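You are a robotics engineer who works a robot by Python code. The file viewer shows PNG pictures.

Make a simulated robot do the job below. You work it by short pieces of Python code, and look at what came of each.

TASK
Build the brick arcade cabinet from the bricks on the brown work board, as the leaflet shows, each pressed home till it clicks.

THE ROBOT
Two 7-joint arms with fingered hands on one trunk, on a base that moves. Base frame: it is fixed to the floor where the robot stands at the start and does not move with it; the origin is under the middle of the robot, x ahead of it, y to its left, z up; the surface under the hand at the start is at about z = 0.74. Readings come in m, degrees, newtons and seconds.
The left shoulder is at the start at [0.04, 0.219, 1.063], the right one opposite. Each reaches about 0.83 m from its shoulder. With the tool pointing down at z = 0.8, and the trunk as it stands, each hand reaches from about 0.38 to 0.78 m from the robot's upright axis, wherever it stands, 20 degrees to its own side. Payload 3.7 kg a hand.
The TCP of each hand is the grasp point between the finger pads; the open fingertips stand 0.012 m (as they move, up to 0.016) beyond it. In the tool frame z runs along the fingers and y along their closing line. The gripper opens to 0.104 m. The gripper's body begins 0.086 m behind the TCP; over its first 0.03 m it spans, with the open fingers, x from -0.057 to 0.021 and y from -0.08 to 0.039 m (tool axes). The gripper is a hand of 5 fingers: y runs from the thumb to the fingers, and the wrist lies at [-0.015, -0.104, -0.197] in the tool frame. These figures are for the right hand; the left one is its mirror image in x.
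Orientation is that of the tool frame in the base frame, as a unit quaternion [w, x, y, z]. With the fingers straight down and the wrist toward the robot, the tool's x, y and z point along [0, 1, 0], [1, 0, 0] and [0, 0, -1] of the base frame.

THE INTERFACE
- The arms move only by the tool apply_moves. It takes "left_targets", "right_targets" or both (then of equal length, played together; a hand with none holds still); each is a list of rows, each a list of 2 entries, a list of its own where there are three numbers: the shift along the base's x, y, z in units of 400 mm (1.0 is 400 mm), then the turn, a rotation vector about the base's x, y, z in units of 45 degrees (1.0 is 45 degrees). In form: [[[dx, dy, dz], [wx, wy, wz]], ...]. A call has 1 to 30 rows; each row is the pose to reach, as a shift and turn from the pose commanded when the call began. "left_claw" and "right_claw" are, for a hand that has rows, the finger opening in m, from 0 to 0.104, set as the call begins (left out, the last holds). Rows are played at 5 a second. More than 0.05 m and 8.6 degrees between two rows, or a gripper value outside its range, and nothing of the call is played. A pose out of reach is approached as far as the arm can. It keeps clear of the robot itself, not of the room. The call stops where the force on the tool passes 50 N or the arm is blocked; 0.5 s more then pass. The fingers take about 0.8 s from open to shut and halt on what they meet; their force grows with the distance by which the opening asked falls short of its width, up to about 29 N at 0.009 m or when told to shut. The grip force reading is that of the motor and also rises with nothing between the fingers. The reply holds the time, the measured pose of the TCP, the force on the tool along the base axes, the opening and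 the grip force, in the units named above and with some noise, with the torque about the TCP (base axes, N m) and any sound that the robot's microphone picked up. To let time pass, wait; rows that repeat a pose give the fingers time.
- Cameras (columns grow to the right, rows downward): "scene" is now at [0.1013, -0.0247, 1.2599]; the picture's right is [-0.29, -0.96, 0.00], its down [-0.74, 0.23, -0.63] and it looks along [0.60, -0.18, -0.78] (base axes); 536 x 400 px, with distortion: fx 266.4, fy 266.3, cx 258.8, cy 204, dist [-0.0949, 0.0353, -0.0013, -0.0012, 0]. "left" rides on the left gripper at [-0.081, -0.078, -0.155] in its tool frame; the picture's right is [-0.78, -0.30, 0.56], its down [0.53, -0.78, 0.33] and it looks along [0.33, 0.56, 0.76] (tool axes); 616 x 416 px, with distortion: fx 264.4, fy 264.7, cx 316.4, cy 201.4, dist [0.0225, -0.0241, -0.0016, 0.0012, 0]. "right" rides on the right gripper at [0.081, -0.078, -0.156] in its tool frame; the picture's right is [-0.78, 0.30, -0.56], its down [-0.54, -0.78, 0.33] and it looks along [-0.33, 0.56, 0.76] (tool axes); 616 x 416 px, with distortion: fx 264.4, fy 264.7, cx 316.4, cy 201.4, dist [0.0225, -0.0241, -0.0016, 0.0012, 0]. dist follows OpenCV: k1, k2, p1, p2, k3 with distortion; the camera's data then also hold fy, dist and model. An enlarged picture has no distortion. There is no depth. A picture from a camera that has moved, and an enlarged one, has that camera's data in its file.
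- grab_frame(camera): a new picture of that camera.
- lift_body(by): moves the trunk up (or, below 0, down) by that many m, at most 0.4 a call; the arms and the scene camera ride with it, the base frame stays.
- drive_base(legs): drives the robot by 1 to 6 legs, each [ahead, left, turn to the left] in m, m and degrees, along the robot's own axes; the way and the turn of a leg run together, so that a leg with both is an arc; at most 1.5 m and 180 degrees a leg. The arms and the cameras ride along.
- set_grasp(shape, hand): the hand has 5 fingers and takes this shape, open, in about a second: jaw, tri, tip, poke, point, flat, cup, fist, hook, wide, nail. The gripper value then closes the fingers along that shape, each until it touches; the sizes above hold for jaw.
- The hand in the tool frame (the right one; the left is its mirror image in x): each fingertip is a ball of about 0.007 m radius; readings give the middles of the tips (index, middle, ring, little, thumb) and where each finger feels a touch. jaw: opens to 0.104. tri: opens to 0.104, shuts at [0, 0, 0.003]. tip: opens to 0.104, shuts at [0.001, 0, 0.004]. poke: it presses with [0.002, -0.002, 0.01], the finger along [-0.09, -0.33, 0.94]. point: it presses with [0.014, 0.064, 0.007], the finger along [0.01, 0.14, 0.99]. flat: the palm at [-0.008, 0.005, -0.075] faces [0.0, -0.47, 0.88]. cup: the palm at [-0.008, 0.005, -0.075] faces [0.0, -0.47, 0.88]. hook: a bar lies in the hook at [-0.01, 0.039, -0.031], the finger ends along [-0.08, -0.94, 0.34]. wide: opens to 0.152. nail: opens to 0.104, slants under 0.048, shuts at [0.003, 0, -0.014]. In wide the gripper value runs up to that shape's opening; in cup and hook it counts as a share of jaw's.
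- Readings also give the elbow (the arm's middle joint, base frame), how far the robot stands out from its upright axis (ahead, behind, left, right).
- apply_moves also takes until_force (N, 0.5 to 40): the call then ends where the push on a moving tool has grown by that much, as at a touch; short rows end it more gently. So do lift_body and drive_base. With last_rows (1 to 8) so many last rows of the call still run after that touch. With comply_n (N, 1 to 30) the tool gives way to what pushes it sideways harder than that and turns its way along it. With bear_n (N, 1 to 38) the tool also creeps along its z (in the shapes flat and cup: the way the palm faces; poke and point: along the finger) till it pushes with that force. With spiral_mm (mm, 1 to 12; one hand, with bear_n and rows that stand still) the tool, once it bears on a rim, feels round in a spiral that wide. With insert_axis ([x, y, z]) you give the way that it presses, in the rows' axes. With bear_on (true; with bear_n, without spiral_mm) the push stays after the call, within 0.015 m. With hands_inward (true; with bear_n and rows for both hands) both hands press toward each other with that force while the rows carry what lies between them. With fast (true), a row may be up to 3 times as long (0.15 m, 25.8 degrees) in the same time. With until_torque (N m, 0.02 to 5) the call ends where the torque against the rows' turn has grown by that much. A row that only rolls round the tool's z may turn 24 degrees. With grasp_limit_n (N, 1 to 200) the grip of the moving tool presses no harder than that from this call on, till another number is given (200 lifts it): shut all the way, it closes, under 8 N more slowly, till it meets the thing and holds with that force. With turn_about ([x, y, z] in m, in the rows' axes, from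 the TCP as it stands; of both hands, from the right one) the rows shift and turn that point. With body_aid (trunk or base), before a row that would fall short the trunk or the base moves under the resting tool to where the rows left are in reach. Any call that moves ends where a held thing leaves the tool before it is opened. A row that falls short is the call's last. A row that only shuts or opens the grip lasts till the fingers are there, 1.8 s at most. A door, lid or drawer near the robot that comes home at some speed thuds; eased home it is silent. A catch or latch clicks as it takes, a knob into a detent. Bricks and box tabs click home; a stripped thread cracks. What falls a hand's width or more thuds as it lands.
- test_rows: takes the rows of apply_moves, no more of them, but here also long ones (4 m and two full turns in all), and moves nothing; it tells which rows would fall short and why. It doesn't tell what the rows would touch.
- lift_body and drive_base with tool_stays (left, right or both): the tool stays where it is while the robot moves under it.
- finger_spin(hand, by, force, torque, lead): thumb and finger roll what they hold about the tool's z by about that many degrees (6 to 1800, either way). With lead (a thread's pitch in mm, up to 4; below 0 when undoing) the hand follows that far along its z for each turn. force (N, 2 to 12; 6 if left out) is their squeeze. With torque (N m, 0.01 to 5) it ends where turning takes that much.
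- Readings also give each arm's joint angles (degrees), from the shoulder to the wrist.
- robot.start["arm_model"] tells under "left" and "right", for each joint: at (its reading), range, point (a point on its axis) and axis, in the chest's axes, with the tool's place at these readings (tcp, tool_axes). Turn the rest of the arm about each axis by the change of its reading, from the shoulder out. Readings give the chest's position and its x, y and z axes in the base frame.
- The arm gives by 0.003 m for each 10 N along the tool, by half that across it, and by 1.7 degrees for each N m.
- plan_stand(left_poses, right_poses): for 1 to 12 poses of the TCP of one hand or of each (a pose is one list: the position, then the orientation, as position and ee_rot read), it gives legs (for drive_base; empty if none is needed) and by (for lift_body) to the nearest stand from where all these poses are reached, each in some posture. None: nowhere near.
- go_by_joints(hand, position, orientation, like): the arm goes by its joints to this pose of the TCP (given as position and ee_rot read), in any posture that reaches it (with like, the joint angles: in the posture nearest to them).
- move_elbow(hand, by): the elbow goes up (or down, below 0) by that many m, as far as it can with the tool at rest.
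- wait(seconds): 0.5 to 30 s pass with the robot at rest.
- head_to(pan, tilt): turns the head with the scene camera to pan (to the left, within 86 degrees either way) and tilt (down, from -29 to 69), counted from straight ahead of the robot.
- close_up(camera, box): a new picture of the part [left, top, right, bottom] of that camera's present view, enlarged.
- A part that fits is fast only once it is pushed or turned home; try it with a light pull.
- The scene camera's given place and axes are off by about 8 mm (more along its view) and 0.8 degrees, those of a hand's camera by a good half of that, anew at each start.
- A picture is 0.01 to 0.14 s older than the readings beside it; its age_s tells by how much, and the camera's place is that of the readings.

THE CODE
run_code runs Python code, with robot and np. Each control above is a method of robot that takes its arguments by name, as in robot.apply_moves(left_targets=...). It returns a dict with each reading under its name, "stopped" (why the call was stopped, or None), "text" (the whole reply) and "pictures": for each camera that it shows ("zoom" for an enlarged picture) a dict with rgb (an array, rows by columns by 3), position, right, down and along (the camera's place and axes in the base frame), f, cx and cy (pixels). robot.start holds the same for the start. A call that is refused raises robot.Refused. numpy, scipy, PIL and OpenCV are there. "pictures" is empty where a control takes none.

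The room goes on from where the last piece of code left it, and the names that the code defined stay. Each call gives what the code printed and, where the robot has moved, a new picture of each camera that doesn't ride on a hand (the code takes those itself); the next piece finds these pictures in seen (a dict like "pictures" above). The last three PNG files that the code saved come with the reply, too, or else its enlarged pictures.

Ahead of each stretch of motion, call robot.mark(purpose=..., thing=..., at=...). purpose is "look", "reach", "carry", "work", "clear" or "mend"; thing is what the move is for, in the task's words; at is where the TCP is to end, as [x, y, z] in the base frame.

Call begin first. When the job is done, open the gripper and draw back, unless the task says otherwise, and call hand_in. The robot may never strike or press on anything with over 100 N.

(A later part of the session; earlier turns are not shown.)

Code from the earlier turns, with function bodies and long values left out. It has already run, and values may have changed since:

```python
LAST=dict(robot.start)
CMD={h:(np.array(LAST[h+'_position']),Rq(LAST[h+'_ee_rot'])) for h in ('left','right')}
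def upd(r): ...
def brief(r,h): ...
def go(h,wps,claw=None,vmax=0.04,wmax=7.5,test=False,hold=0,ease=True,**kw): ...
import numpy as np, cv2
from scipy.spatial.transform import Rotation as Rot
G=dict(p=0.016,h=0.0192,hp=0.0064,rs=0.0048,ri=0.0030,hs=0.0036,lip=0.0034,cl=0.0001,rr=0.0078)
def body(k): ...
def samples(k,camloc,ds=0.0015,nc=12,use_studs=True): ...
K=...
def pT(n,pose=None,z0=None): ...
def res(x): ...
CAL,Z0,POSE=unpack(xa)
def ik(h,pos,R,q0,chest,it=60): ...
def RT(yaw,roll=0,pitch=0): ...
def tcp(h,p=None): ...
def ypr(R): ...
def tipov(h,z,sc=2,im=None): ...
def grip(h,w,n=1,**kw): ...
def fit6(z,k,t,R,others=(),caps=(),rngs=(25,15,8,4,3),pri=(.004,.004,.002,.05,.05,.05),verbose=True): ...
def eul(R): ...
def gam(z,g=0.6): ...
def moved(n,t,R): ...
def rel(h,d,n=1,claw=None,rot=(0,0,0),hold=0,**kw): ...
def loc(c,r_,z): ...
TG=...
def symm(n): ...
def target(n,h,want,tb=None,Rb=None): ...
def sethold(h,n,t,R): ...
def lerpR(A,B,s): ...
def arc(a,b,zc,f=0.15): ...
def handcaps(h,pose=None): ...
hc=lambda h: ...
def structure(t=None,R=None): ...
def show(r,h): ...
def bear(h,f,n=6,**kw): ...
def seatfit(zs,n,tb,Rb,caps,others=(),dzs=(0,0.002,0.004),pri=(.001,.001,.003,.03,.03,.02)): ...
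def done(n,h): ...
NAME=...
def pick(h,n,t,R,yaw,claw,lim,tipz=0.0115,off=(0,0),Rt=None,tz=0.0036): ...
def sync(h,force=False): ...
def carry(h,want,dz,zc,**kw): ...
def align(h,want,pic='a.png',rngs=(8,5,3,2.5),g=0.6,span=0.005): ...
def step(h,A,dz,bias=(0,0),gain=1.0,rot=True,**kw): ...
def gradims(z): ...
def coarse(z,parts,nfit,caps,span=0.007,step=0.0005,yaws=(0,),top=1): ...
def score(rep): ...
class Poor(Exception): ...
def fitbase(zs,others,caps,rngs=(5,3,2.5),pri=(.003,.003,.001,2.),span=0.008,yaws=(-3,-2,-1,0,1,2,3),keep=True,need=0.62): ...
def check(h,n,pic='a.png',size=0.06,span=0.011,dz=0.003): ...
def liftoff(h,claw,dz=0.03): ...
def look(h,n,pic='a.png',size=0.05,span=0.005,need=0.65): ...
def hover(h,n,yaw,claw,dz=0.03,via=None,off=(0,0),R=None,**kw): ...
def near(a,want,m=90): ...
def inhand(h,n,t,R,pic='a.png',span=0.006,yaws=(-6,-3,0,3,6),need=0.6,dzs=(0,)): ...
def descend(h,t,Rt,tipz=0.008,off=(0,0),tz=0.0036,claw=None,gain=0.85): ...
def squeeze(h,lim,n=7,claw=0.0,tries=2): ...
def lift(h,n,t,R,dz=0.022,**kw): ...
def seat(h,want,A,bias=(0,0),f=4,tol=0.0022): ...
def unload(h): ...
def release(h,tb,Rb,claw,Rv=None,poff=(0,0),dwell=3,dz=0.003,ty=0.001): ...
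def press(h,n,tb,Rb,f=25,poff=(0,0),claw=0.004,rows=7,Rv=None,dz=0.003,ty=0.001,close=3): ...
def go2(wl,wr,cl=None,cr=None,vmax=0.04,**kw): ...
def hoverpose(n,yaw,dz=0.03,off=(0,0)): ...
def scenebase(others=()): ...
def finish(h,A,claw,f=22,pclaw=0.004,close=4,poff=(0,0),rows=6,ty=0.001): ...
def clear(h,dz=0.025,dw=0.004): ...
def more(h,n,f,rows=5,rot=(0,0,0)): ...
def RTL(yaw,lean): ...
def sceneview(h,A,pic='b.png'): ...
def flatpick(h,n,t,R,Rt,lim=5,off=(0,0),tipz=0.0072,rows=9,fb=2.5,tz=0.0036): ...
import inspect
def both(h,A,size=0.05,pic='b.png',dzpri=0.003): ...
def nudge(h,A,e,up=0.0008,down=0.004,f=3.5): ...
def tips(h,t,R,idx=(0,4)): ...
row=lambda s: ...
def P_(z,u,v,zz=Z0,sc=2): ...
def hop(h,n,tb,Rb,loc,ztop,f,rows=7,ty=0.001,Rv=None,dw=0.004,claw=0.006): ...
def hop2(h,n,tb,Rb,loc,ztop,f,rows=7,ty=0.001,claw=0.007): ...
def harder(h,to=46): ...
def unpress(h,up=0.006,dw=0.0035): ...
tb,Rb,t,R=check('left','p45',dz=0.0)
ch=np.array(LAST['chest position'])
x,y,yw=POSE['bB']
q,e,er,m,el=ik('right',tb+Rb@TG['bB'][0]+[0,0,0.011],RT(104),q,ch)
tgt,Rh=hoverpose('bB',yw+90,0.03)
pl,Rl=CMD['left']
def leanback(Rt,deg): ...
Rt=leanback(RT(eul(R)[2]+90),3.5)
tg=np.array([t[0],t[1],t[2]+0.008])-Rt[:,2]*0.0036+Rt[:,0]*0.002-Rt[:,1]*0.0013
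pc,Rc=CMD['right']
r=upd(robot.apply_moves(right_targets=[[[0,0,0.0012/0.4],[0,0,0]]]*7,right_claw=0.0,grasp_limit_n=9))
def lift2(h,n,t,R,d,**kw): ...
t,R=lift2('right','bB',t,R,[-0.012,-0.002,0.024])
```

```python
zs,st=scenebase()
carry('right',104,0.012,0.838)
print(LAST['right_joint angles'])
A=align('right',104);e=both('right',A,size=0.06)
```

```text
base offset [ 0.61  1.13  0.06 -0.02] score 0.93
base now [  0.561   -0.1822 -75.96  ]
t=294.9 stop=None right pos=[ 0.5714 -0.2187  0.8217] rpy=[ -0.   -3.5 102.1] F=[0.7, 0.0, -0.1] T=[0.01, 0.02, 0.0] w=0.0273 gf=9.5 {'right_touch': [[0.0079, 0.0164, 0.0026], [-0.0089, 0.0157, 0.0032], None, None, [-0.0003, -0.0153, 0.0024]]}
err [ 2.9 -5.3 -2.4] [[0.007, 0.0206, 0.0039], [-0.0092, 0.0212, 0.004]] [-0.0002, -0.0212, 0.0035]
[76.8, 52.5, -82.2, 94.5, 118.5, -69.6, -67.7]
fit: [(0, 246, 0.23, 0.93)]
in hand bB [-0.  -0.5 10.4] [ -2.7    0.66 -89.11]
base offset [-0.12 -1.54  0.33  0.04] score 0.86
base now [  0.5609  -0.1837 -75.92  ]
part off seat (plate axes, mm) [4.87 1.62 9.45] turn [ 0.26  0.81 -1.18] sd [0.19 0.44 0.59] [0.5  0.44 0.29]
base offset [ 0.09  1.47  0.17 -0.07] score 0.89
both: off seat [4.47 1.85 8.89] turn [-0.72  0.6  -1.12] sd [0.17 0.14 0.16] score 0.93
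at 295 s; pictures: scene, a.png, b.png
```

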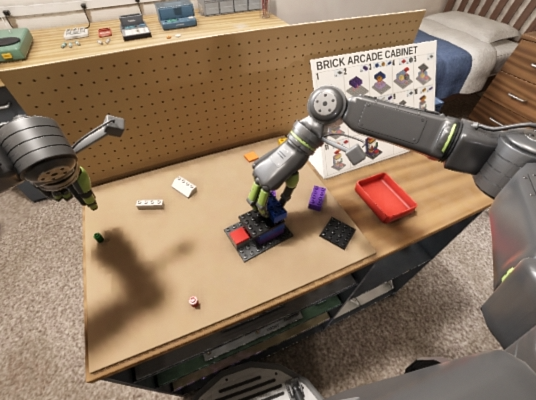

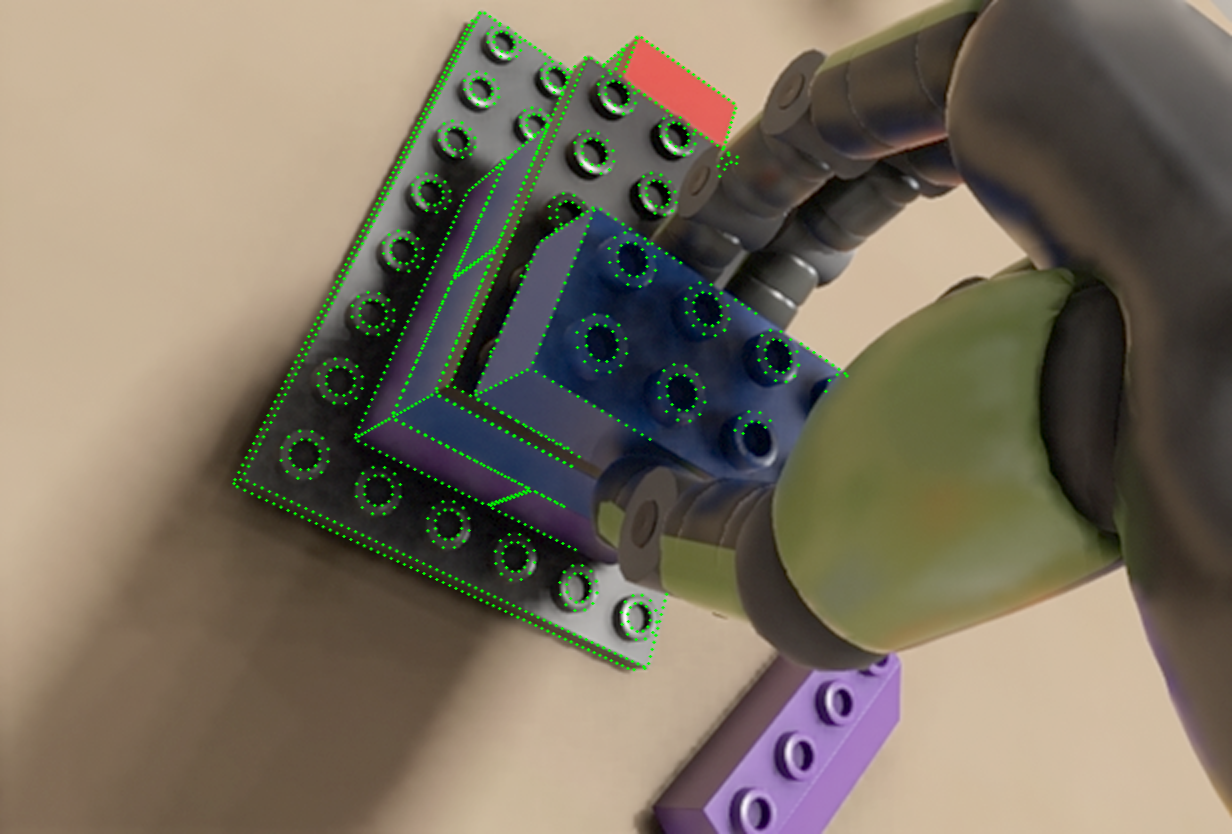

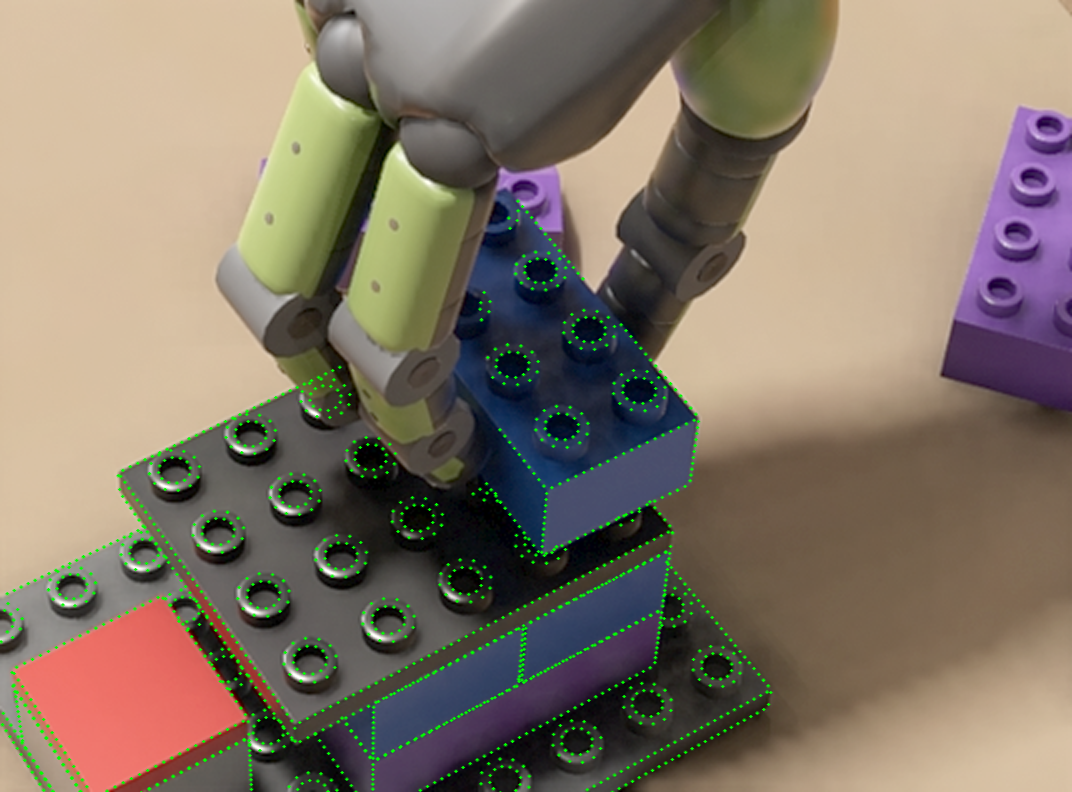

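```python
A,ok=seat('right',104,A,f=3.5);print(ok);e=both('right',A,size=0.06)
```

```text
t=295.6 stop=None right pos=[ 0.5679 -0.2138  0.8217] rpy=[ -0.6  -2.8 103.2] F=[-0.1, -0.4, 0.3] T=[-0.02, -0.04, -0.02] w=0.0273 gf=9.2 {'right_touch': [[0.008, 0.0154, 0.0026], [-0.0094, 0.0164, 0.003], None, None, [-0.0002, -0.016, 0.0027]]}
fit: [(0, 245, 0.21, 0.94)]
in hand bB [ 0.  -0.7 10.2] [ -2.82   0.64 -89.15]
base offset [-1.5   0.37 -1.1  -0.07] score 0.86
base now [  0.5594  -0.1834 -75.99  ]
part off seat (plate axes, mm) [ 0.6  -0.34  8.16] turn [-0.02  0.2  -0.02] sd [0.19 0.45 0.6 ] [0.51 0.44 0.3 ]
t=297.1 stop=stopped in row 5 (right hand): the force on the tool changed by as much as was asked; the commanded pose now lies on the row's line, as far along as the tool got right pos=[ 0.5672 -0.2135  0.8173] rpy=[ -0.6  -2.8 103.2] F=[0.3, -0.4, 2.0] T=[-0.02, -0.03, -0.01] w=0.0276 gf=8.1 {'right_touch': [[0.0081, 0.0158, 0.0033], [-0.0091, 0.0165, 0.0035], None, None, [-0.0001, -0.0159, 0.0025]]}
fit: [(0, 244, 0.21, 0.95)]
in hand bB [-0.1 -0.8 10. ] [ -2.62   0.55 -89.18]
base offset [ 1.17  0.53  0.6  -0.01] score 0.86
base now [  0.5605  -0.1828 -76.    ]
part off seat (plate axes, mm) [ 0.01 -1.06  4.96] turn [ 0.23 -0.1  -0.06] sd [0.19 0.45 0.59] [0.5  0.44 0.3 ]
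True
base offset [0.32 0.9  0.19 0.02] score 0.9
both: off seat [-0.58 -0.73  4.2 ] turn [0.13 0.49 0.02] sd [0.17 0.14 0.17] score 0.91
at 297 s; pictures: scene, a.png, b.png
```

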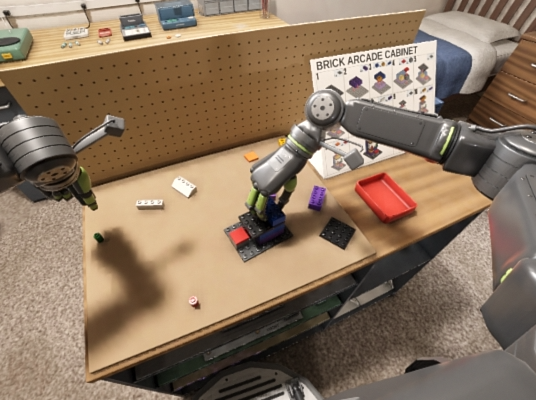

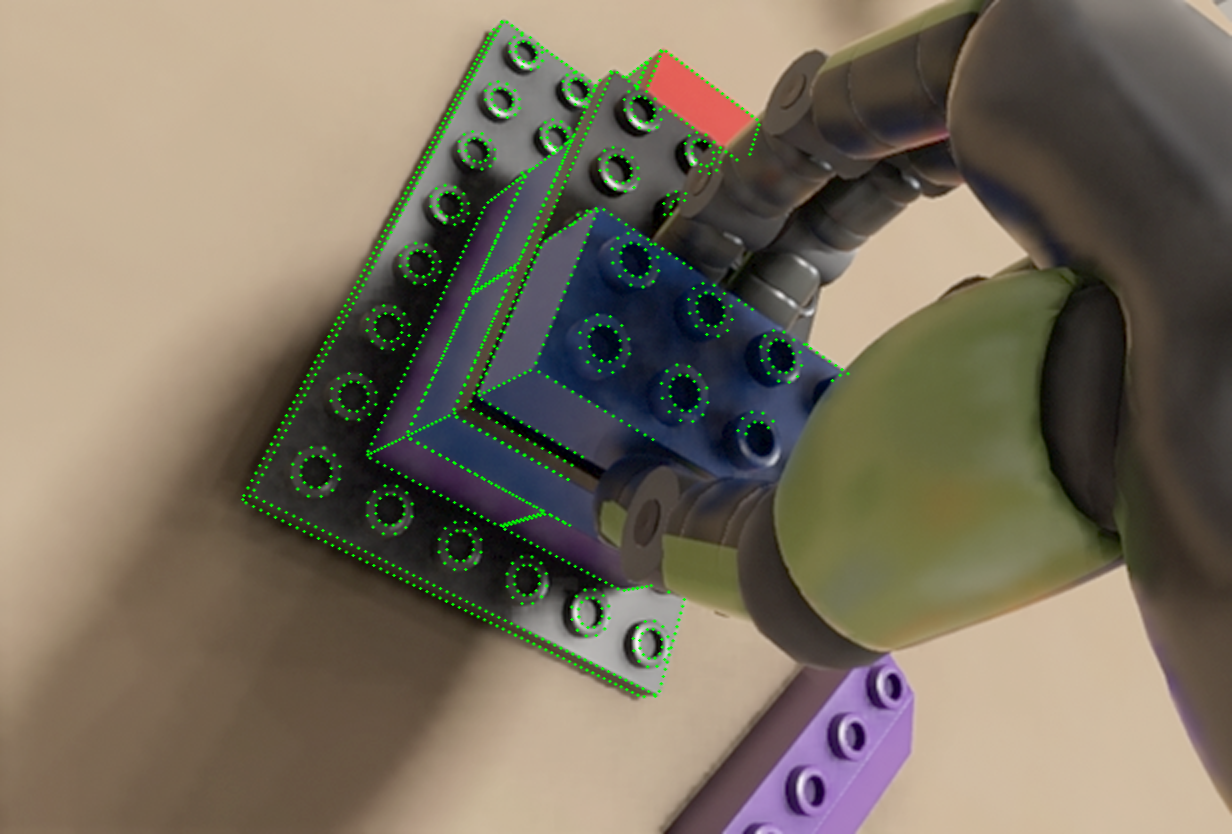

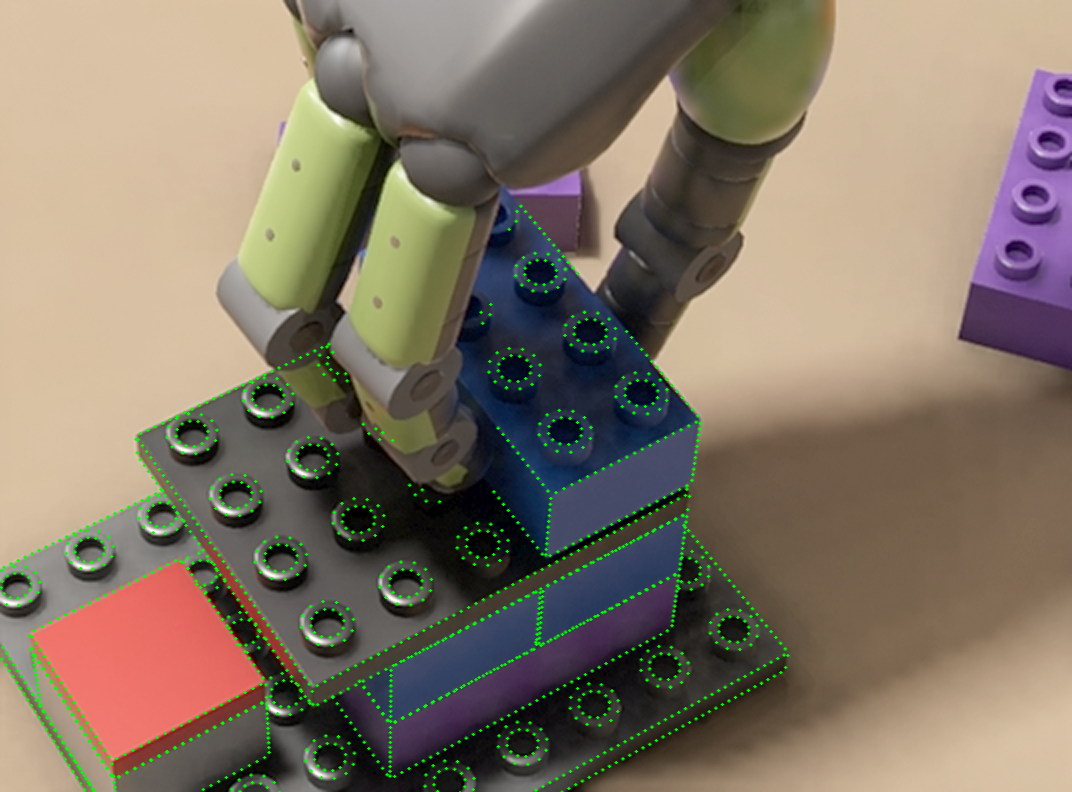

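```python
r=nudge('right',A,e,up=0.0003,down=0.003,f=3.5)
A=align('right',104);e=both('right',A,size=0.06)
```

```text
t=298.6 stop=None right pos=[ 0.5679 -0.214   0.8163] rpy=[ -0.6  -2.8 103.2] F=[-0.5, 0.7, 2.2] T=[0.0, -0.03, 0.03] w=0.0274 gf=9.1 {'right_touch': [[0.0081, 0.0156, 0.0034], [-0.0081, 0.0163, 0.0024], None, None, [0.0002, -0.016, 0.003]]}
fit: [(0, 244, 0.2, 0.95)]
in hand bB [-0.  -0.8  9.9] [ -2.52   0.61 -89.15]
base offset [ 0.76 -0.3   0.56  0.22] score 0.88
base now [  0.5613  -0.1831 -75.78  ]
part off seat (plate axes, mm) [ 0.59 -0.44  4.59] turn [ 0.26 -0.02 -0.18] sd [0.19 0.45 0.6 ] [0.5  0.44 0.3 ]
base offset [-0.63  1.21  0.12 -0.08] score 0.9
both: off seat [-0.03 -0.11  3.78] turn [ 0.04  0.54 -0.08] sd [0.17 0.14 0.16] score 0.92
at 299 s; pictures: scene, a.png, b.png
```

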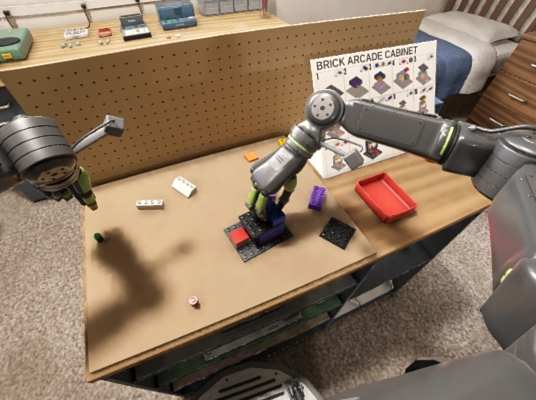

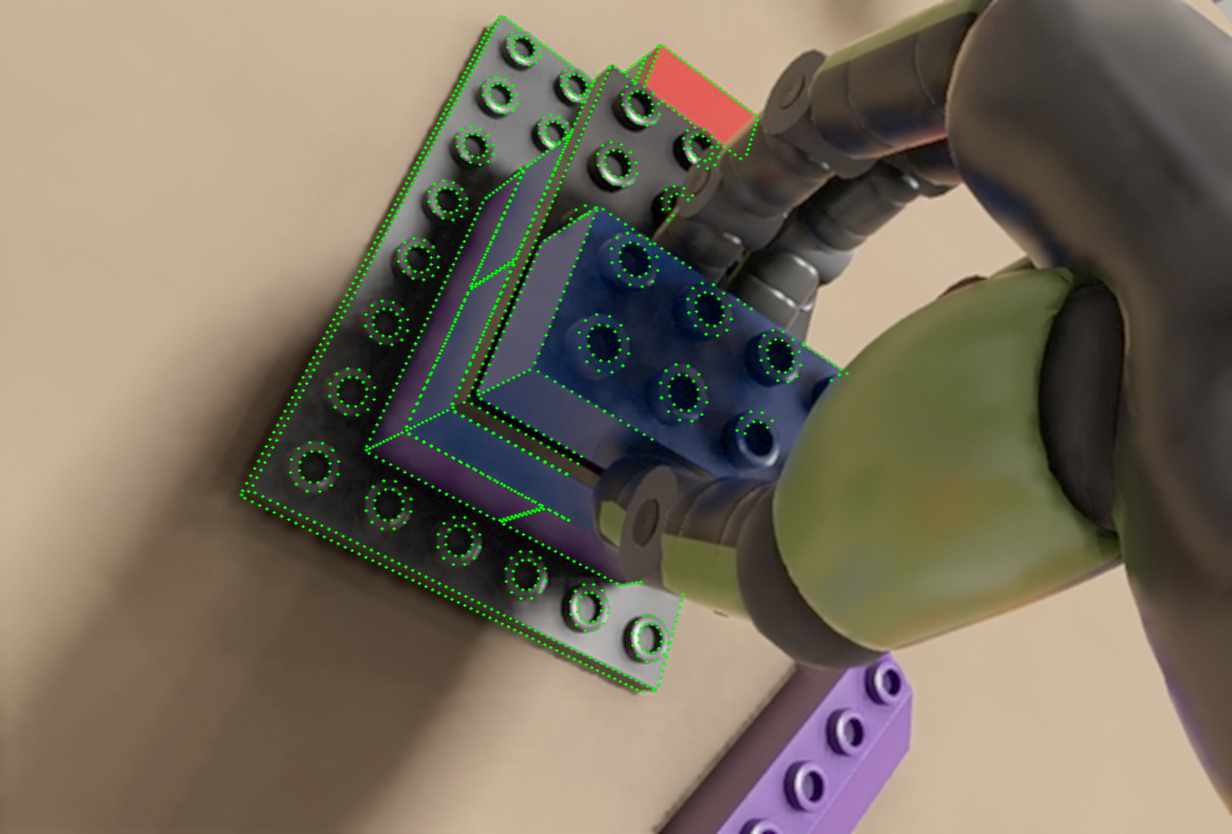

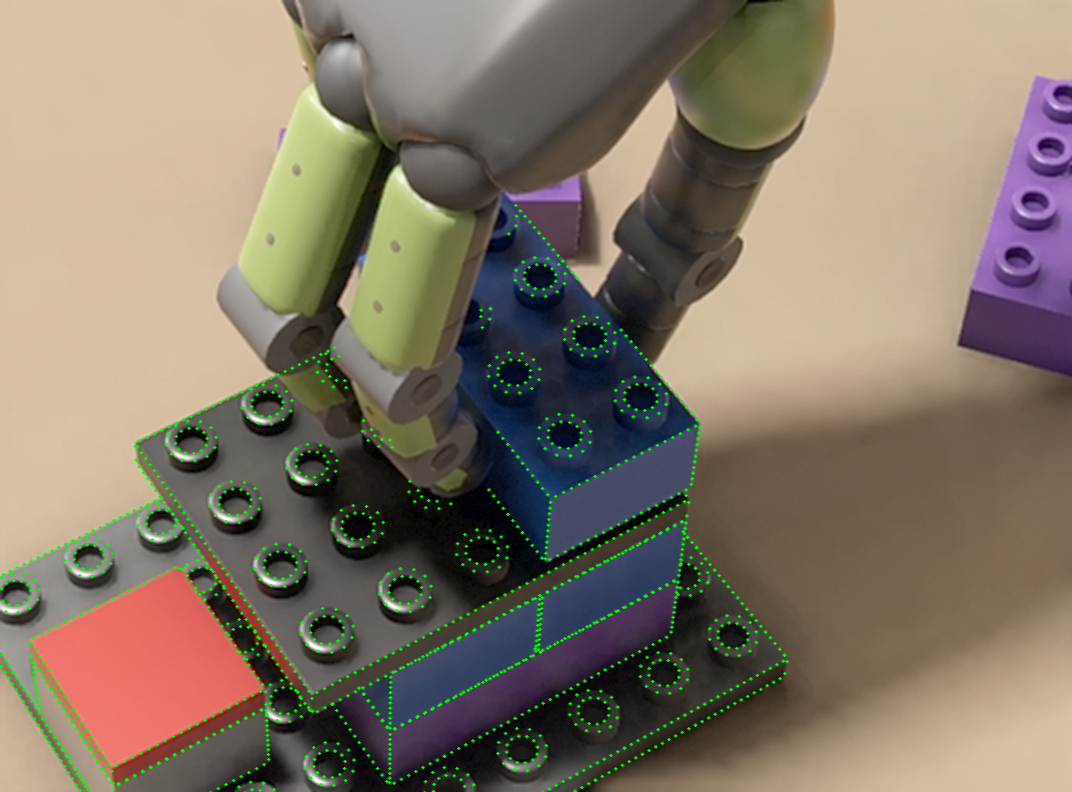

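```python
ok=finish('right',A,0.040,f=33,pclaw=0.003,close=3,rows=7)
```

```text
t=301.0 stop=None right pos=[ 0.5682 -0.2138  0.8433] rpy=[-5.000e-01  1.000e-01  1.042e+02] F=[-0.5, 0.1, 0.8] T=[0.03, 0.03, 0.0] w=0.0388 gf=0.0 {}
base offset [-0.95 -1.22  1.45  0.01] score 0.89
base now [  0.5603  -0.1843 -75.77  ]
base offset [ 0.05  0.1   1.09 -0.01] score 0.89
base now [  0.5604  -0.1842 -75.78  ]
bB off seat mm [ 0.22 -0.28  4.05] turn [-0.09  0.3  -0.03] score 0.94 sd z 0.62
t=302.3 stop=None right pos=[ 0.5694 -0.2132  0.8439] rpy=[-5.000e-01 -1.000e-01  1.043e+02] F=[0.0, -0.6, 0.2] T=[0.0, 0.02, -0.05] w=0.0044 gf=0.1 {}
t=304.2 stop=None right pos=[ 0.5669 -0.2099  0.8352] rpy=[ -0.6  -0.9 104.1] F=[-5.3, 0.7, 30.3] T=[0.15, 0.32, -0.07] w=0.0062 gf=10.1 {'right_touch': [[0.0082, 0.0078, 0.0106], None, None, None, [0.0001, -0.0125, 0.0107]]}
['right_mean force: [-3.5, 1.62, 20.99]', 'right_fingertips: [[0.0076, 0.0066, 0.0023], [-0.0088, 0.0038, 0.0013], [-0.0248, -0.0074, -0.0597], [-0.0356, -0.0079, -0.0658], [0.0004, -0.0101, 0.0028]]', 'right_touch: [[0.0082, 0.0078, 0.0106], -, -, -, [0.0001, -0.0125, 0.0107]]']
HEARD: None
base offset [-0.47  1.49  0.1  -0.04] score 0.81
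base now [  0.5599  -0.1828 -75.82  ]
base offset [-0.   -0.    0.11  0.01] score 0.87
base now [  0.5599  -0.1828 -75.81  ]
bB off seat mm [-0.13  0.03  1.51] turn [ 0.26 -3.5  -0.11] score 0.72 sd z 0.86
NOT DONE
at 304 s; pictures: scene, b.png, a.png
```

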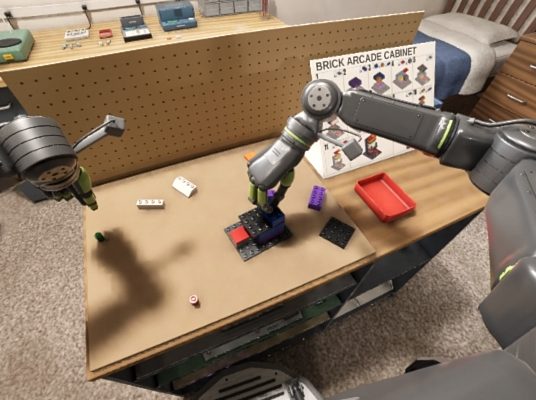

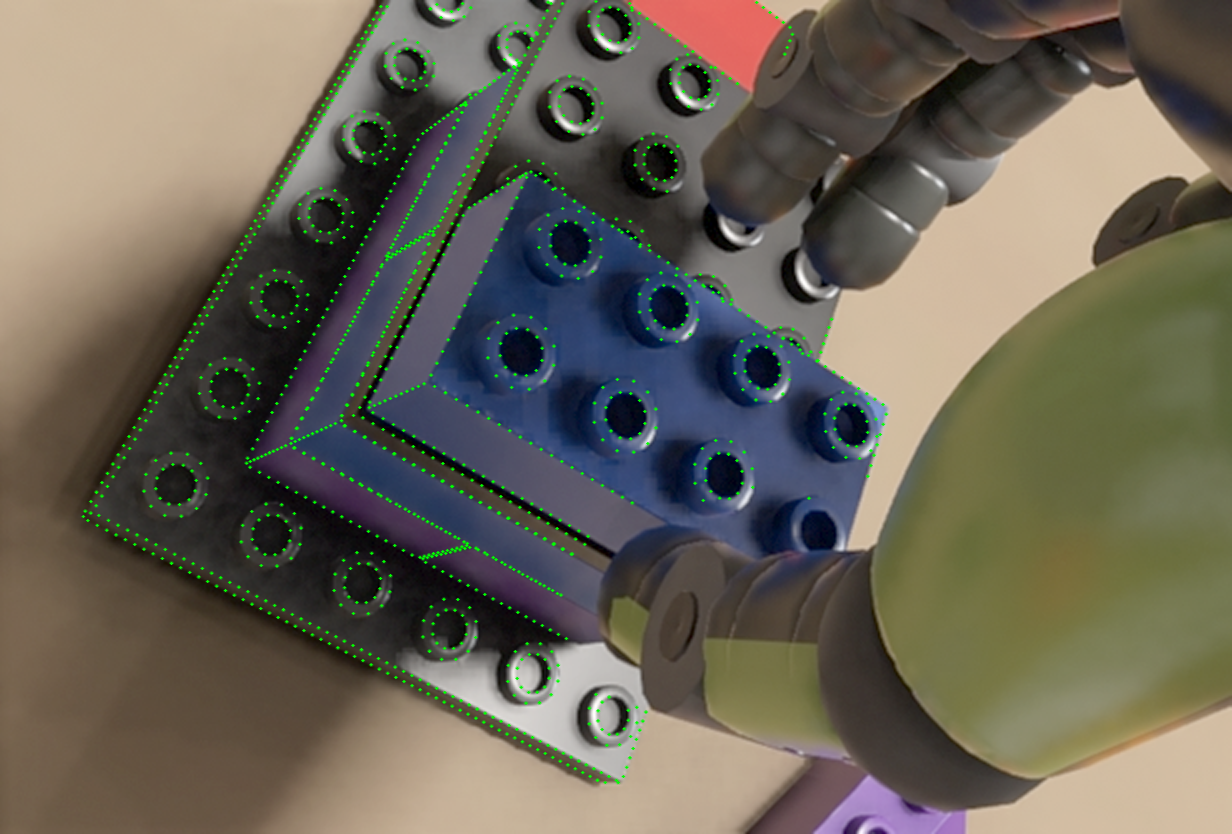

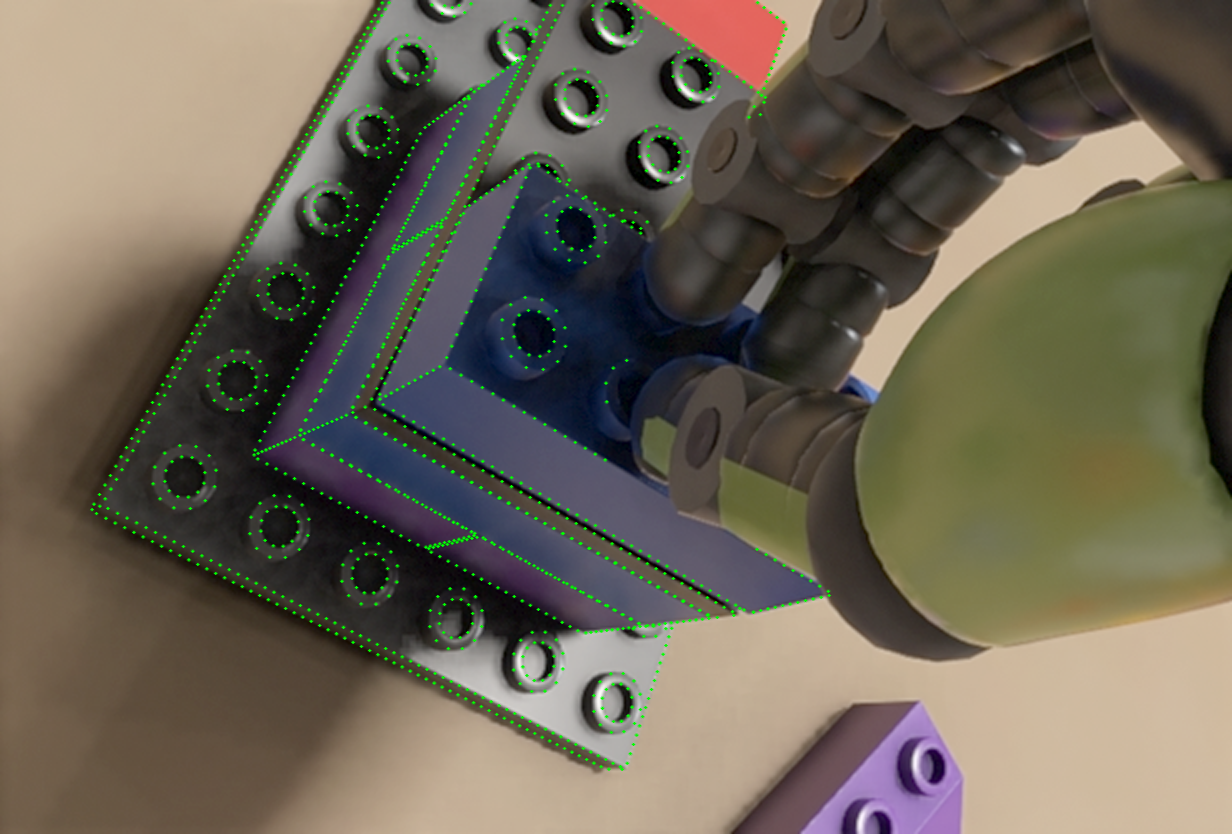

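```python
yt=CMD['right'][1][:,1];ax=np.cross(yt,[0,0,1])
ok=more('right','bB',38,rows=6,rot=ax*5)
```

```text
t=305.9 stop=None right pos=[ 0.5678 -0.2127  0.8327] rpy=[ -0.7  -5.8 104.1] F=[-4.0, -4.6, 40.4] T=[-0.02, 0.37, 0.01] w=0.0036 gf=6.9 {'right_touch': [[0.0087, 0.0067, 0.0097], None, None, None, [-0.0006, -0.0121, 0.0113]], 'heard': 'click'}
['right_mean force: [-3.8, -3.39, 38.04]', 'right_fingertips: [[0.0083, 0.006, 0.0024], [-0.0088, 0.0046, 0.002], [-0.0259, -0.004, -0.0649], [-0.0375, -0.0058, -0.07], [0.0004, -0.0101, 0.0028]]', 'right_touch: [[0.0087, 0.0067, 0.0097], -, -, -, [-0.0006, -0.0121, 0.0113]]', 'heard: click']
HEARD: click
base offset [ 0.55 -0.66  0.61  0.01] score 0.88
base now [  0.5605  -0.1834 -75.8   ]
base offset [0.01 0.01 0.64 0.  ] score 0.88
base now [  0.5605  -0.1834 -75.8   ]
bB off seat mm [ 0.05 -0.    0.12] turn [0.25 0.16 0.  ] score 0.91 sd z 0.81
DONE
at 306 s; pictures: scene, a.png
```

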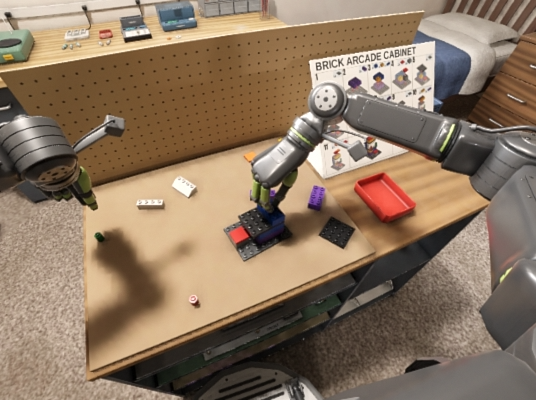

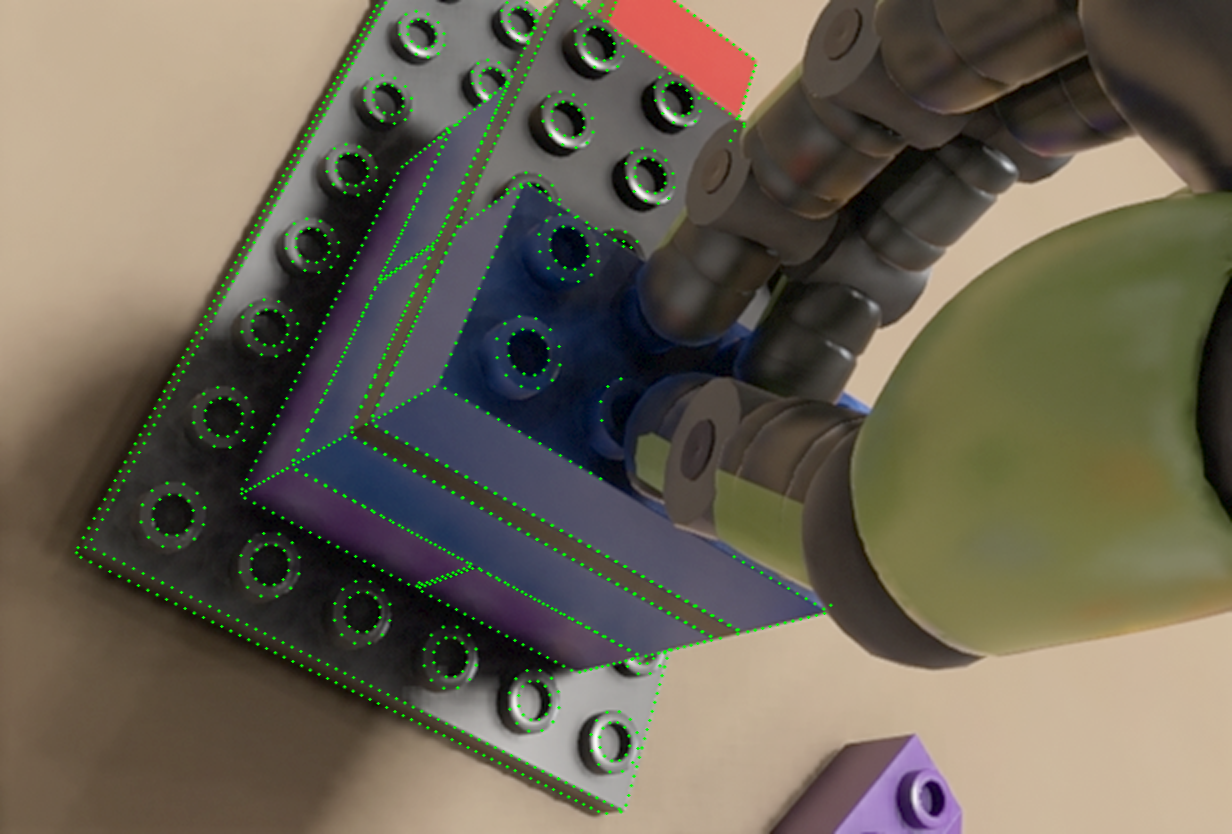

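```python
clear('right',0.022)
x,y,yw=POSE['ws'];robot.mark(purpose='reach',thing=NAME['ws'],at=[float(x),float(y),float(Z0+0.012)])
r=upd(robot.set_grasp(shape='tip',hand='left'));sync('left',True)
tgt,Rh=hoverpose('ws',yw+180,0.032,off=(-0.004,0.001));pr,Rr=CMD['right']
r=go2([(np.array([0.71,0.05,0.85]),RT(33)),(tgt+[0,0,0.015],Rh),(tgt,Rh)],
      [(pr+[0.005,-0.05,0.025],RT(92)),(np.array([0.60,-0.36,0.89]),RT(55)),(np.array([0.62,-0.43,0.885]),RT(35))],cl=0.075)
sync('left');print(tcp('left')[0]-tgt,r['left_fingertips'])
t,R=look('left','ws',size=0.06);print(R.T@(tgt-t))
```

```text
t=307.2 stop=None right pos=[ 0.5711 -0.2145  0.8559] rpy=[ -0.4  -5.  104.4] F=[0.4, 0.4, -0.4] T=[-0.01, 0.0, -0.03] w=0.0083 gf=0.0 {}
t=311.5 stop=None left pos=[ 0.7508 -0.043   0.7947] rpy=[ 0.1 -0.2 34.7] F=[0.5, 0.4, 0.0] T=[-0.01, -0.01, -0.01] w=0.0725 gf=0.0 {}
t=311.5 stop=None right pos=[ 0.621  -0.4274  0.8852] rpy=[-0.1 -0.1 35.1] F=[-0.6, 0.8, -0.3] T=[0.02, 0.0, 0.0] w=0.0082 gf=0.0 {}
[-0.00143195 -0.00200749  0.00064925] [[-0.0005, 0.0442, 0.0035], [0.009, -0.0043, -0.0468], [0.0246, -0.0073, -0.0553], [0.037, -0.0077, -0.0622], [-0.0008, -0.0449, 0.0022]]
ws seen off [ 0.38 -0.98 -0.1   0.16] score 0.8
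[-0.00123945  0.00298717  0.04310221]
at 312 s; pictures: scene, a.png
```

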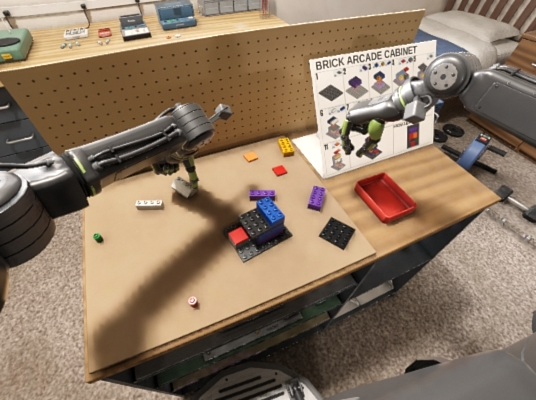

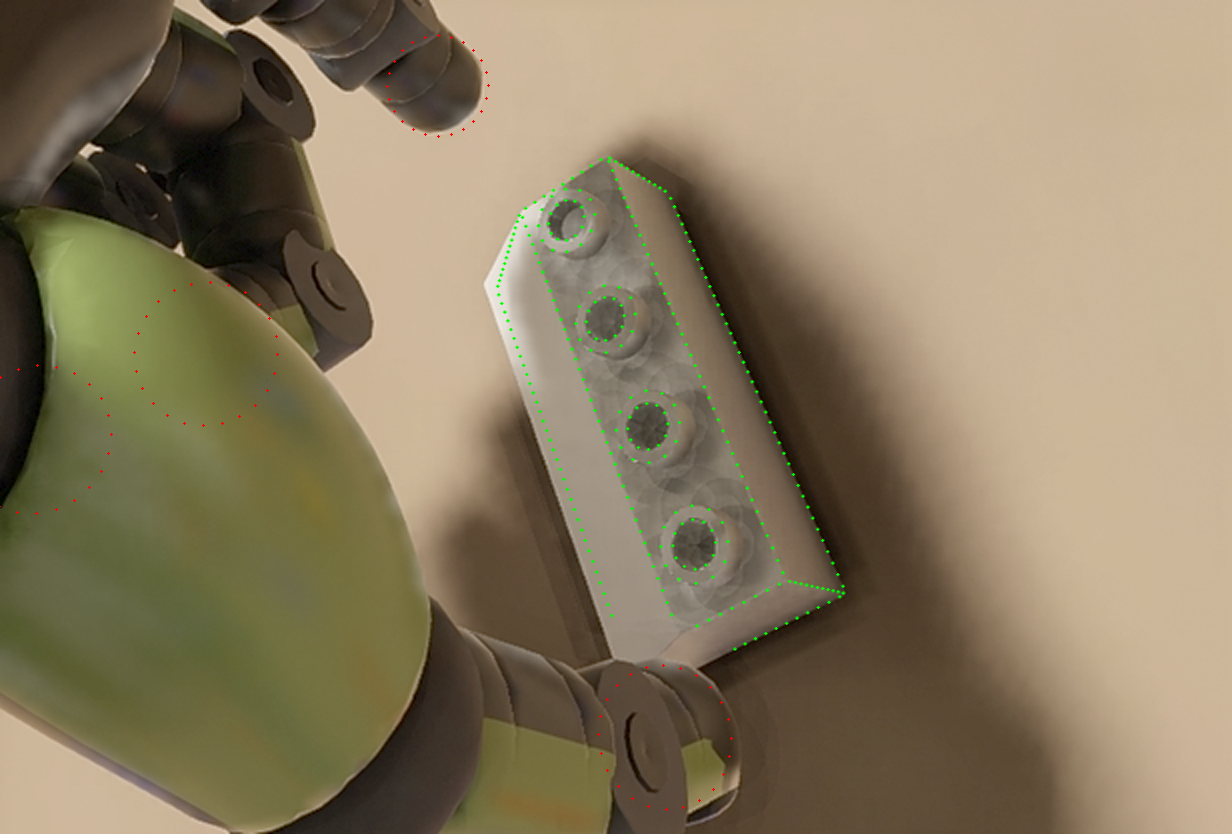

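```python
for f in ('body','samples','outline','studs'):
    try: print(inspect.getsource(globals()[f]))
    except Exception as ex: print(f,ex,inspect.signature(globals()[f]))
print(body(K['ws']))
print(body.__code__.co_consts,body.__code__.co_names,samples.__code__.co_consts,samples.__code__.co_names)
```

```text
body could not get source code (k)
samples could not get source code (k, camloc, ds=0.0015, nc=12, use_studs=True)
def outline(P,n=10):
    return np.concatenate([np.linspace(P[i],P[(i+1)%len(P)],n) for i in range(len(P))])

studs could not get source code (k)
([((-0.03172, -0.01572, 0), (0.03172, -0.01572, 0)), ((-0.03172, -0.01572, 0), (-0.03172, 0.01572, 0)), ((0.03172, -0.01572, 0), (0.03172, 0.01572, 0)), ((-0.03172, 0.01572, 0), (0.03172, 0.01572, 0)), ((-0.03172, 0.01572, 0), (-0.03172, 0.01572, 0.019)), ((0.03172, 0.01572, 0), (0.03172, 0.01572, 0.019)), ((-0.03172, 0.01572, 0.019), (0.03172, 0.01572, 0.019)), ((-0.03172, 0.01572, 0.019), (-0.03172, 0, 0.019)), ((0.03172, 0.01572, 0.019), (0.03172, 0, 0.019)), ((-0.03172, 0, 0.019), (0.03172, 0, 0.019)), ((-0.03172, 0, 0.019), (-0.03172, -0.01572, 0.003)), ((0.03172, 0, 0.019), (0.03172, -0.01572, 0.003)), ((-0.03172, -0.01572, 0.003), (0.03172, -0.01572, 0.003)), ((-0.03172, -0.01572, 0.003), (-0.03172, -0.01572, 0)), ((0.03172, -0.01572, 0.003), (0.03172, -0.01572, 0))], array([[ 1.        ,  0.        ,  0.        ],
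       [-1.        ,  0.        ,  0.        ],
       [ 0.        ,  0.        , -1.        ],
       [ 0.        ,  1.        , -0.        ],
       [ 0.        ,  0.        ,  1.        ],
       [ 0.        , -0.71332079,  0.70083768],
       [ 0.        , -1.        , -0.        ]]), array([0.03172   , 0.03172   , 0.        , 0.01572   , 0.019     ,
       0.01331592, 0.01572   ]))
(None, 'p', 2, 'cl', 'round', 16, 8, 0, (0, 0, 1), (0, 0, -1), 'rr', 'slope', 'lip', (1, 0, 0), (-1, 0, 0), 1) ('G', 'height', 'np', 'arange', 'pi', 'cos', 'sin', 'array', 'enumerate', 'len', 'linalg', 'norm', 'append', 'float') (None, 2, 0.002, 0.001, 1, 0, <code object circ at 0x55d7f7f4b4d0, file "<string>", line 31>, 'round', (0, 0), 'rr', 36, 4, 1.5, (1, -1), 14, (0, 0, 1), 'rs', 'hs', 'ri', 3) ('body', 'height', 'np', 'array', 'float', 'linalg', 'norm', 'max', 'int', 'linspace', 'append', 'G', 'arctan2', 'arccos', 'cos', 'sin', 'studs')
at 312 s; pictures: none, as the robot has not moved
```

```python
print(G)
for lip in (0.004,0.005,0.0055,0.0062,0.007):
    G['lip']=lip;print(lip,end=' ');t,R=look('left','ws',size=0.06,pic=None)
```

```text
{'p': 0.016, 'h': 0.019, 'hp': 0.0062, 'rs': 0.00458, 'ri': 0.00292, 'hs': 0.00415, 'lip': 0.003, 'cl': 0.00028, 'rr': 0.0077}
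0.004 ws seen off [ 0.38 -0.97 -0.11  0.15] score 0.8
0.005 ws seen off [ 0.37 -0.99 -0.06  0.16] score 0.81
0.0055 ws seen off [ 0.36 -1.    0.    0.16] score 0.81
0.0062 ws seen off [ 0.35 -1.02  0.05  0.17] score 0.88
0.007 ws seen off [ 0.38 -0.94 -0.2   0.11] score 0.94
at 312 s; pictures: 1211_zoom.png, 1212_zoom.png, 1213_zoom.png
```

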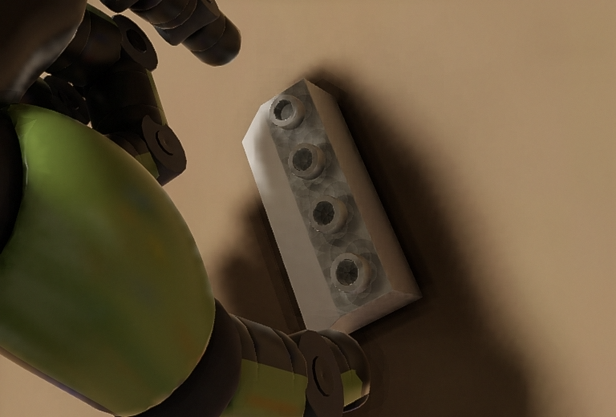

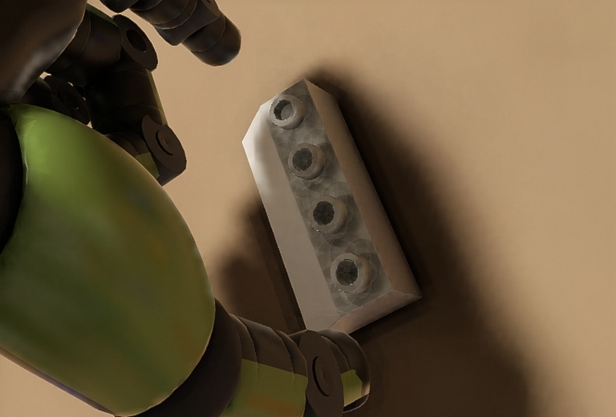

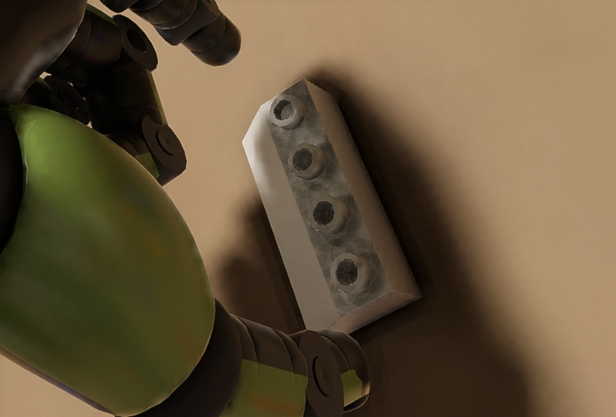

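```python
G['lip']=0.0072
Rt=leanback(RT(eul(R)[2]+180),0.7);tc=t+R@np.array([0,0.0018,0])
r=descend('left',tc,Rt,tipz=0.0085,off=(0,0.001),tz=0.0036);tips('left',t,R)
r=squeeze('left',8,7);tips('left',t,R)
assert r['left_gripper_force']>3 and r['left_grip_width']>0.054
t,R=lift2('left','ws',t,R,[-0.003,0,0.022])
```

```text
t=312.8 stop=None left pos=[ 0.7504 -0.0394  0.7629] rpy=[ 0.1 -0.9 34.7] F=[0.8, 0.2, -1.3] T=[0.01, -0.01, -0.01] w=0.0725 gf=0.0 {}
err [0.7 0.8 0.5]
tips in part frame [[-46.2, 2.2, 9.8], [42.9, 2.1, 9.7]]
t=315.0 stop=None left pos=[ 0.7509 -0.0402  0.7627] rpy=[ 0.1 -0.9 34.7] F=[0.6, -0.4, 0.1] T=[0.01, -0.01, 0.0] w=0.058 gf=8.2 {'left_touch': [[-0.0003, 0.0309, 0.0033], None, None, None, [-0.0005, -0.0316, 0.0036]]}
['left_mean force: [0.03, 0.02, 0.08]', 'left_fingertips: [[-0.0001, 0.0358, 0.0034], [0.0091, -0.003, -0.0581], [0.0247, -0.0053, -0.065], [0.0364, -0.006, -0.0692], [0.0009, -0.0378, 0.0034]]', 'left_touch: [[-0.0003, 0.0309, 0.0033], -, -, -, [-0.0005, -0.0316, 0.0036]]']
tips in part frame [[-38.6, 0.6, 9.4], [35.0, -0.7, 8.4]]
t=316.2 stop=None left pos=[ 0.7471 -0.0405  0.7835] rpy=[ 0.1 -0.9 34.7] F=[0.3, -0.2, 0.0] T=[0.01, 0.0, -0.02] w=0.058 gf=7.9 {'left_touch': [[0.0, 0.031, 0.0039], None, None, None, [0.0001, -0.0321, 0.0033]]}
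['left_fingertips: [[-0.0001, 0.0358, 0.0034], [0.0091, -0.0016, -0.0583], [0.0247, -0.0053, -0.065], [0.0367, -0.0047, -0.0711], [0.0009, -0.0378, 0.0034]]', 'left_touch: [[0.0, 0.031, 0.0039], -, -, -, [0.0001, -0.0321, 0.0033]]']
score 0.94
in hand ws [ 3.1 -0.6 11.9] [ 9.0000e-02 -8.2000e-01 -1.7946e+02]
at 316 s; pictures: scene, a.png
```

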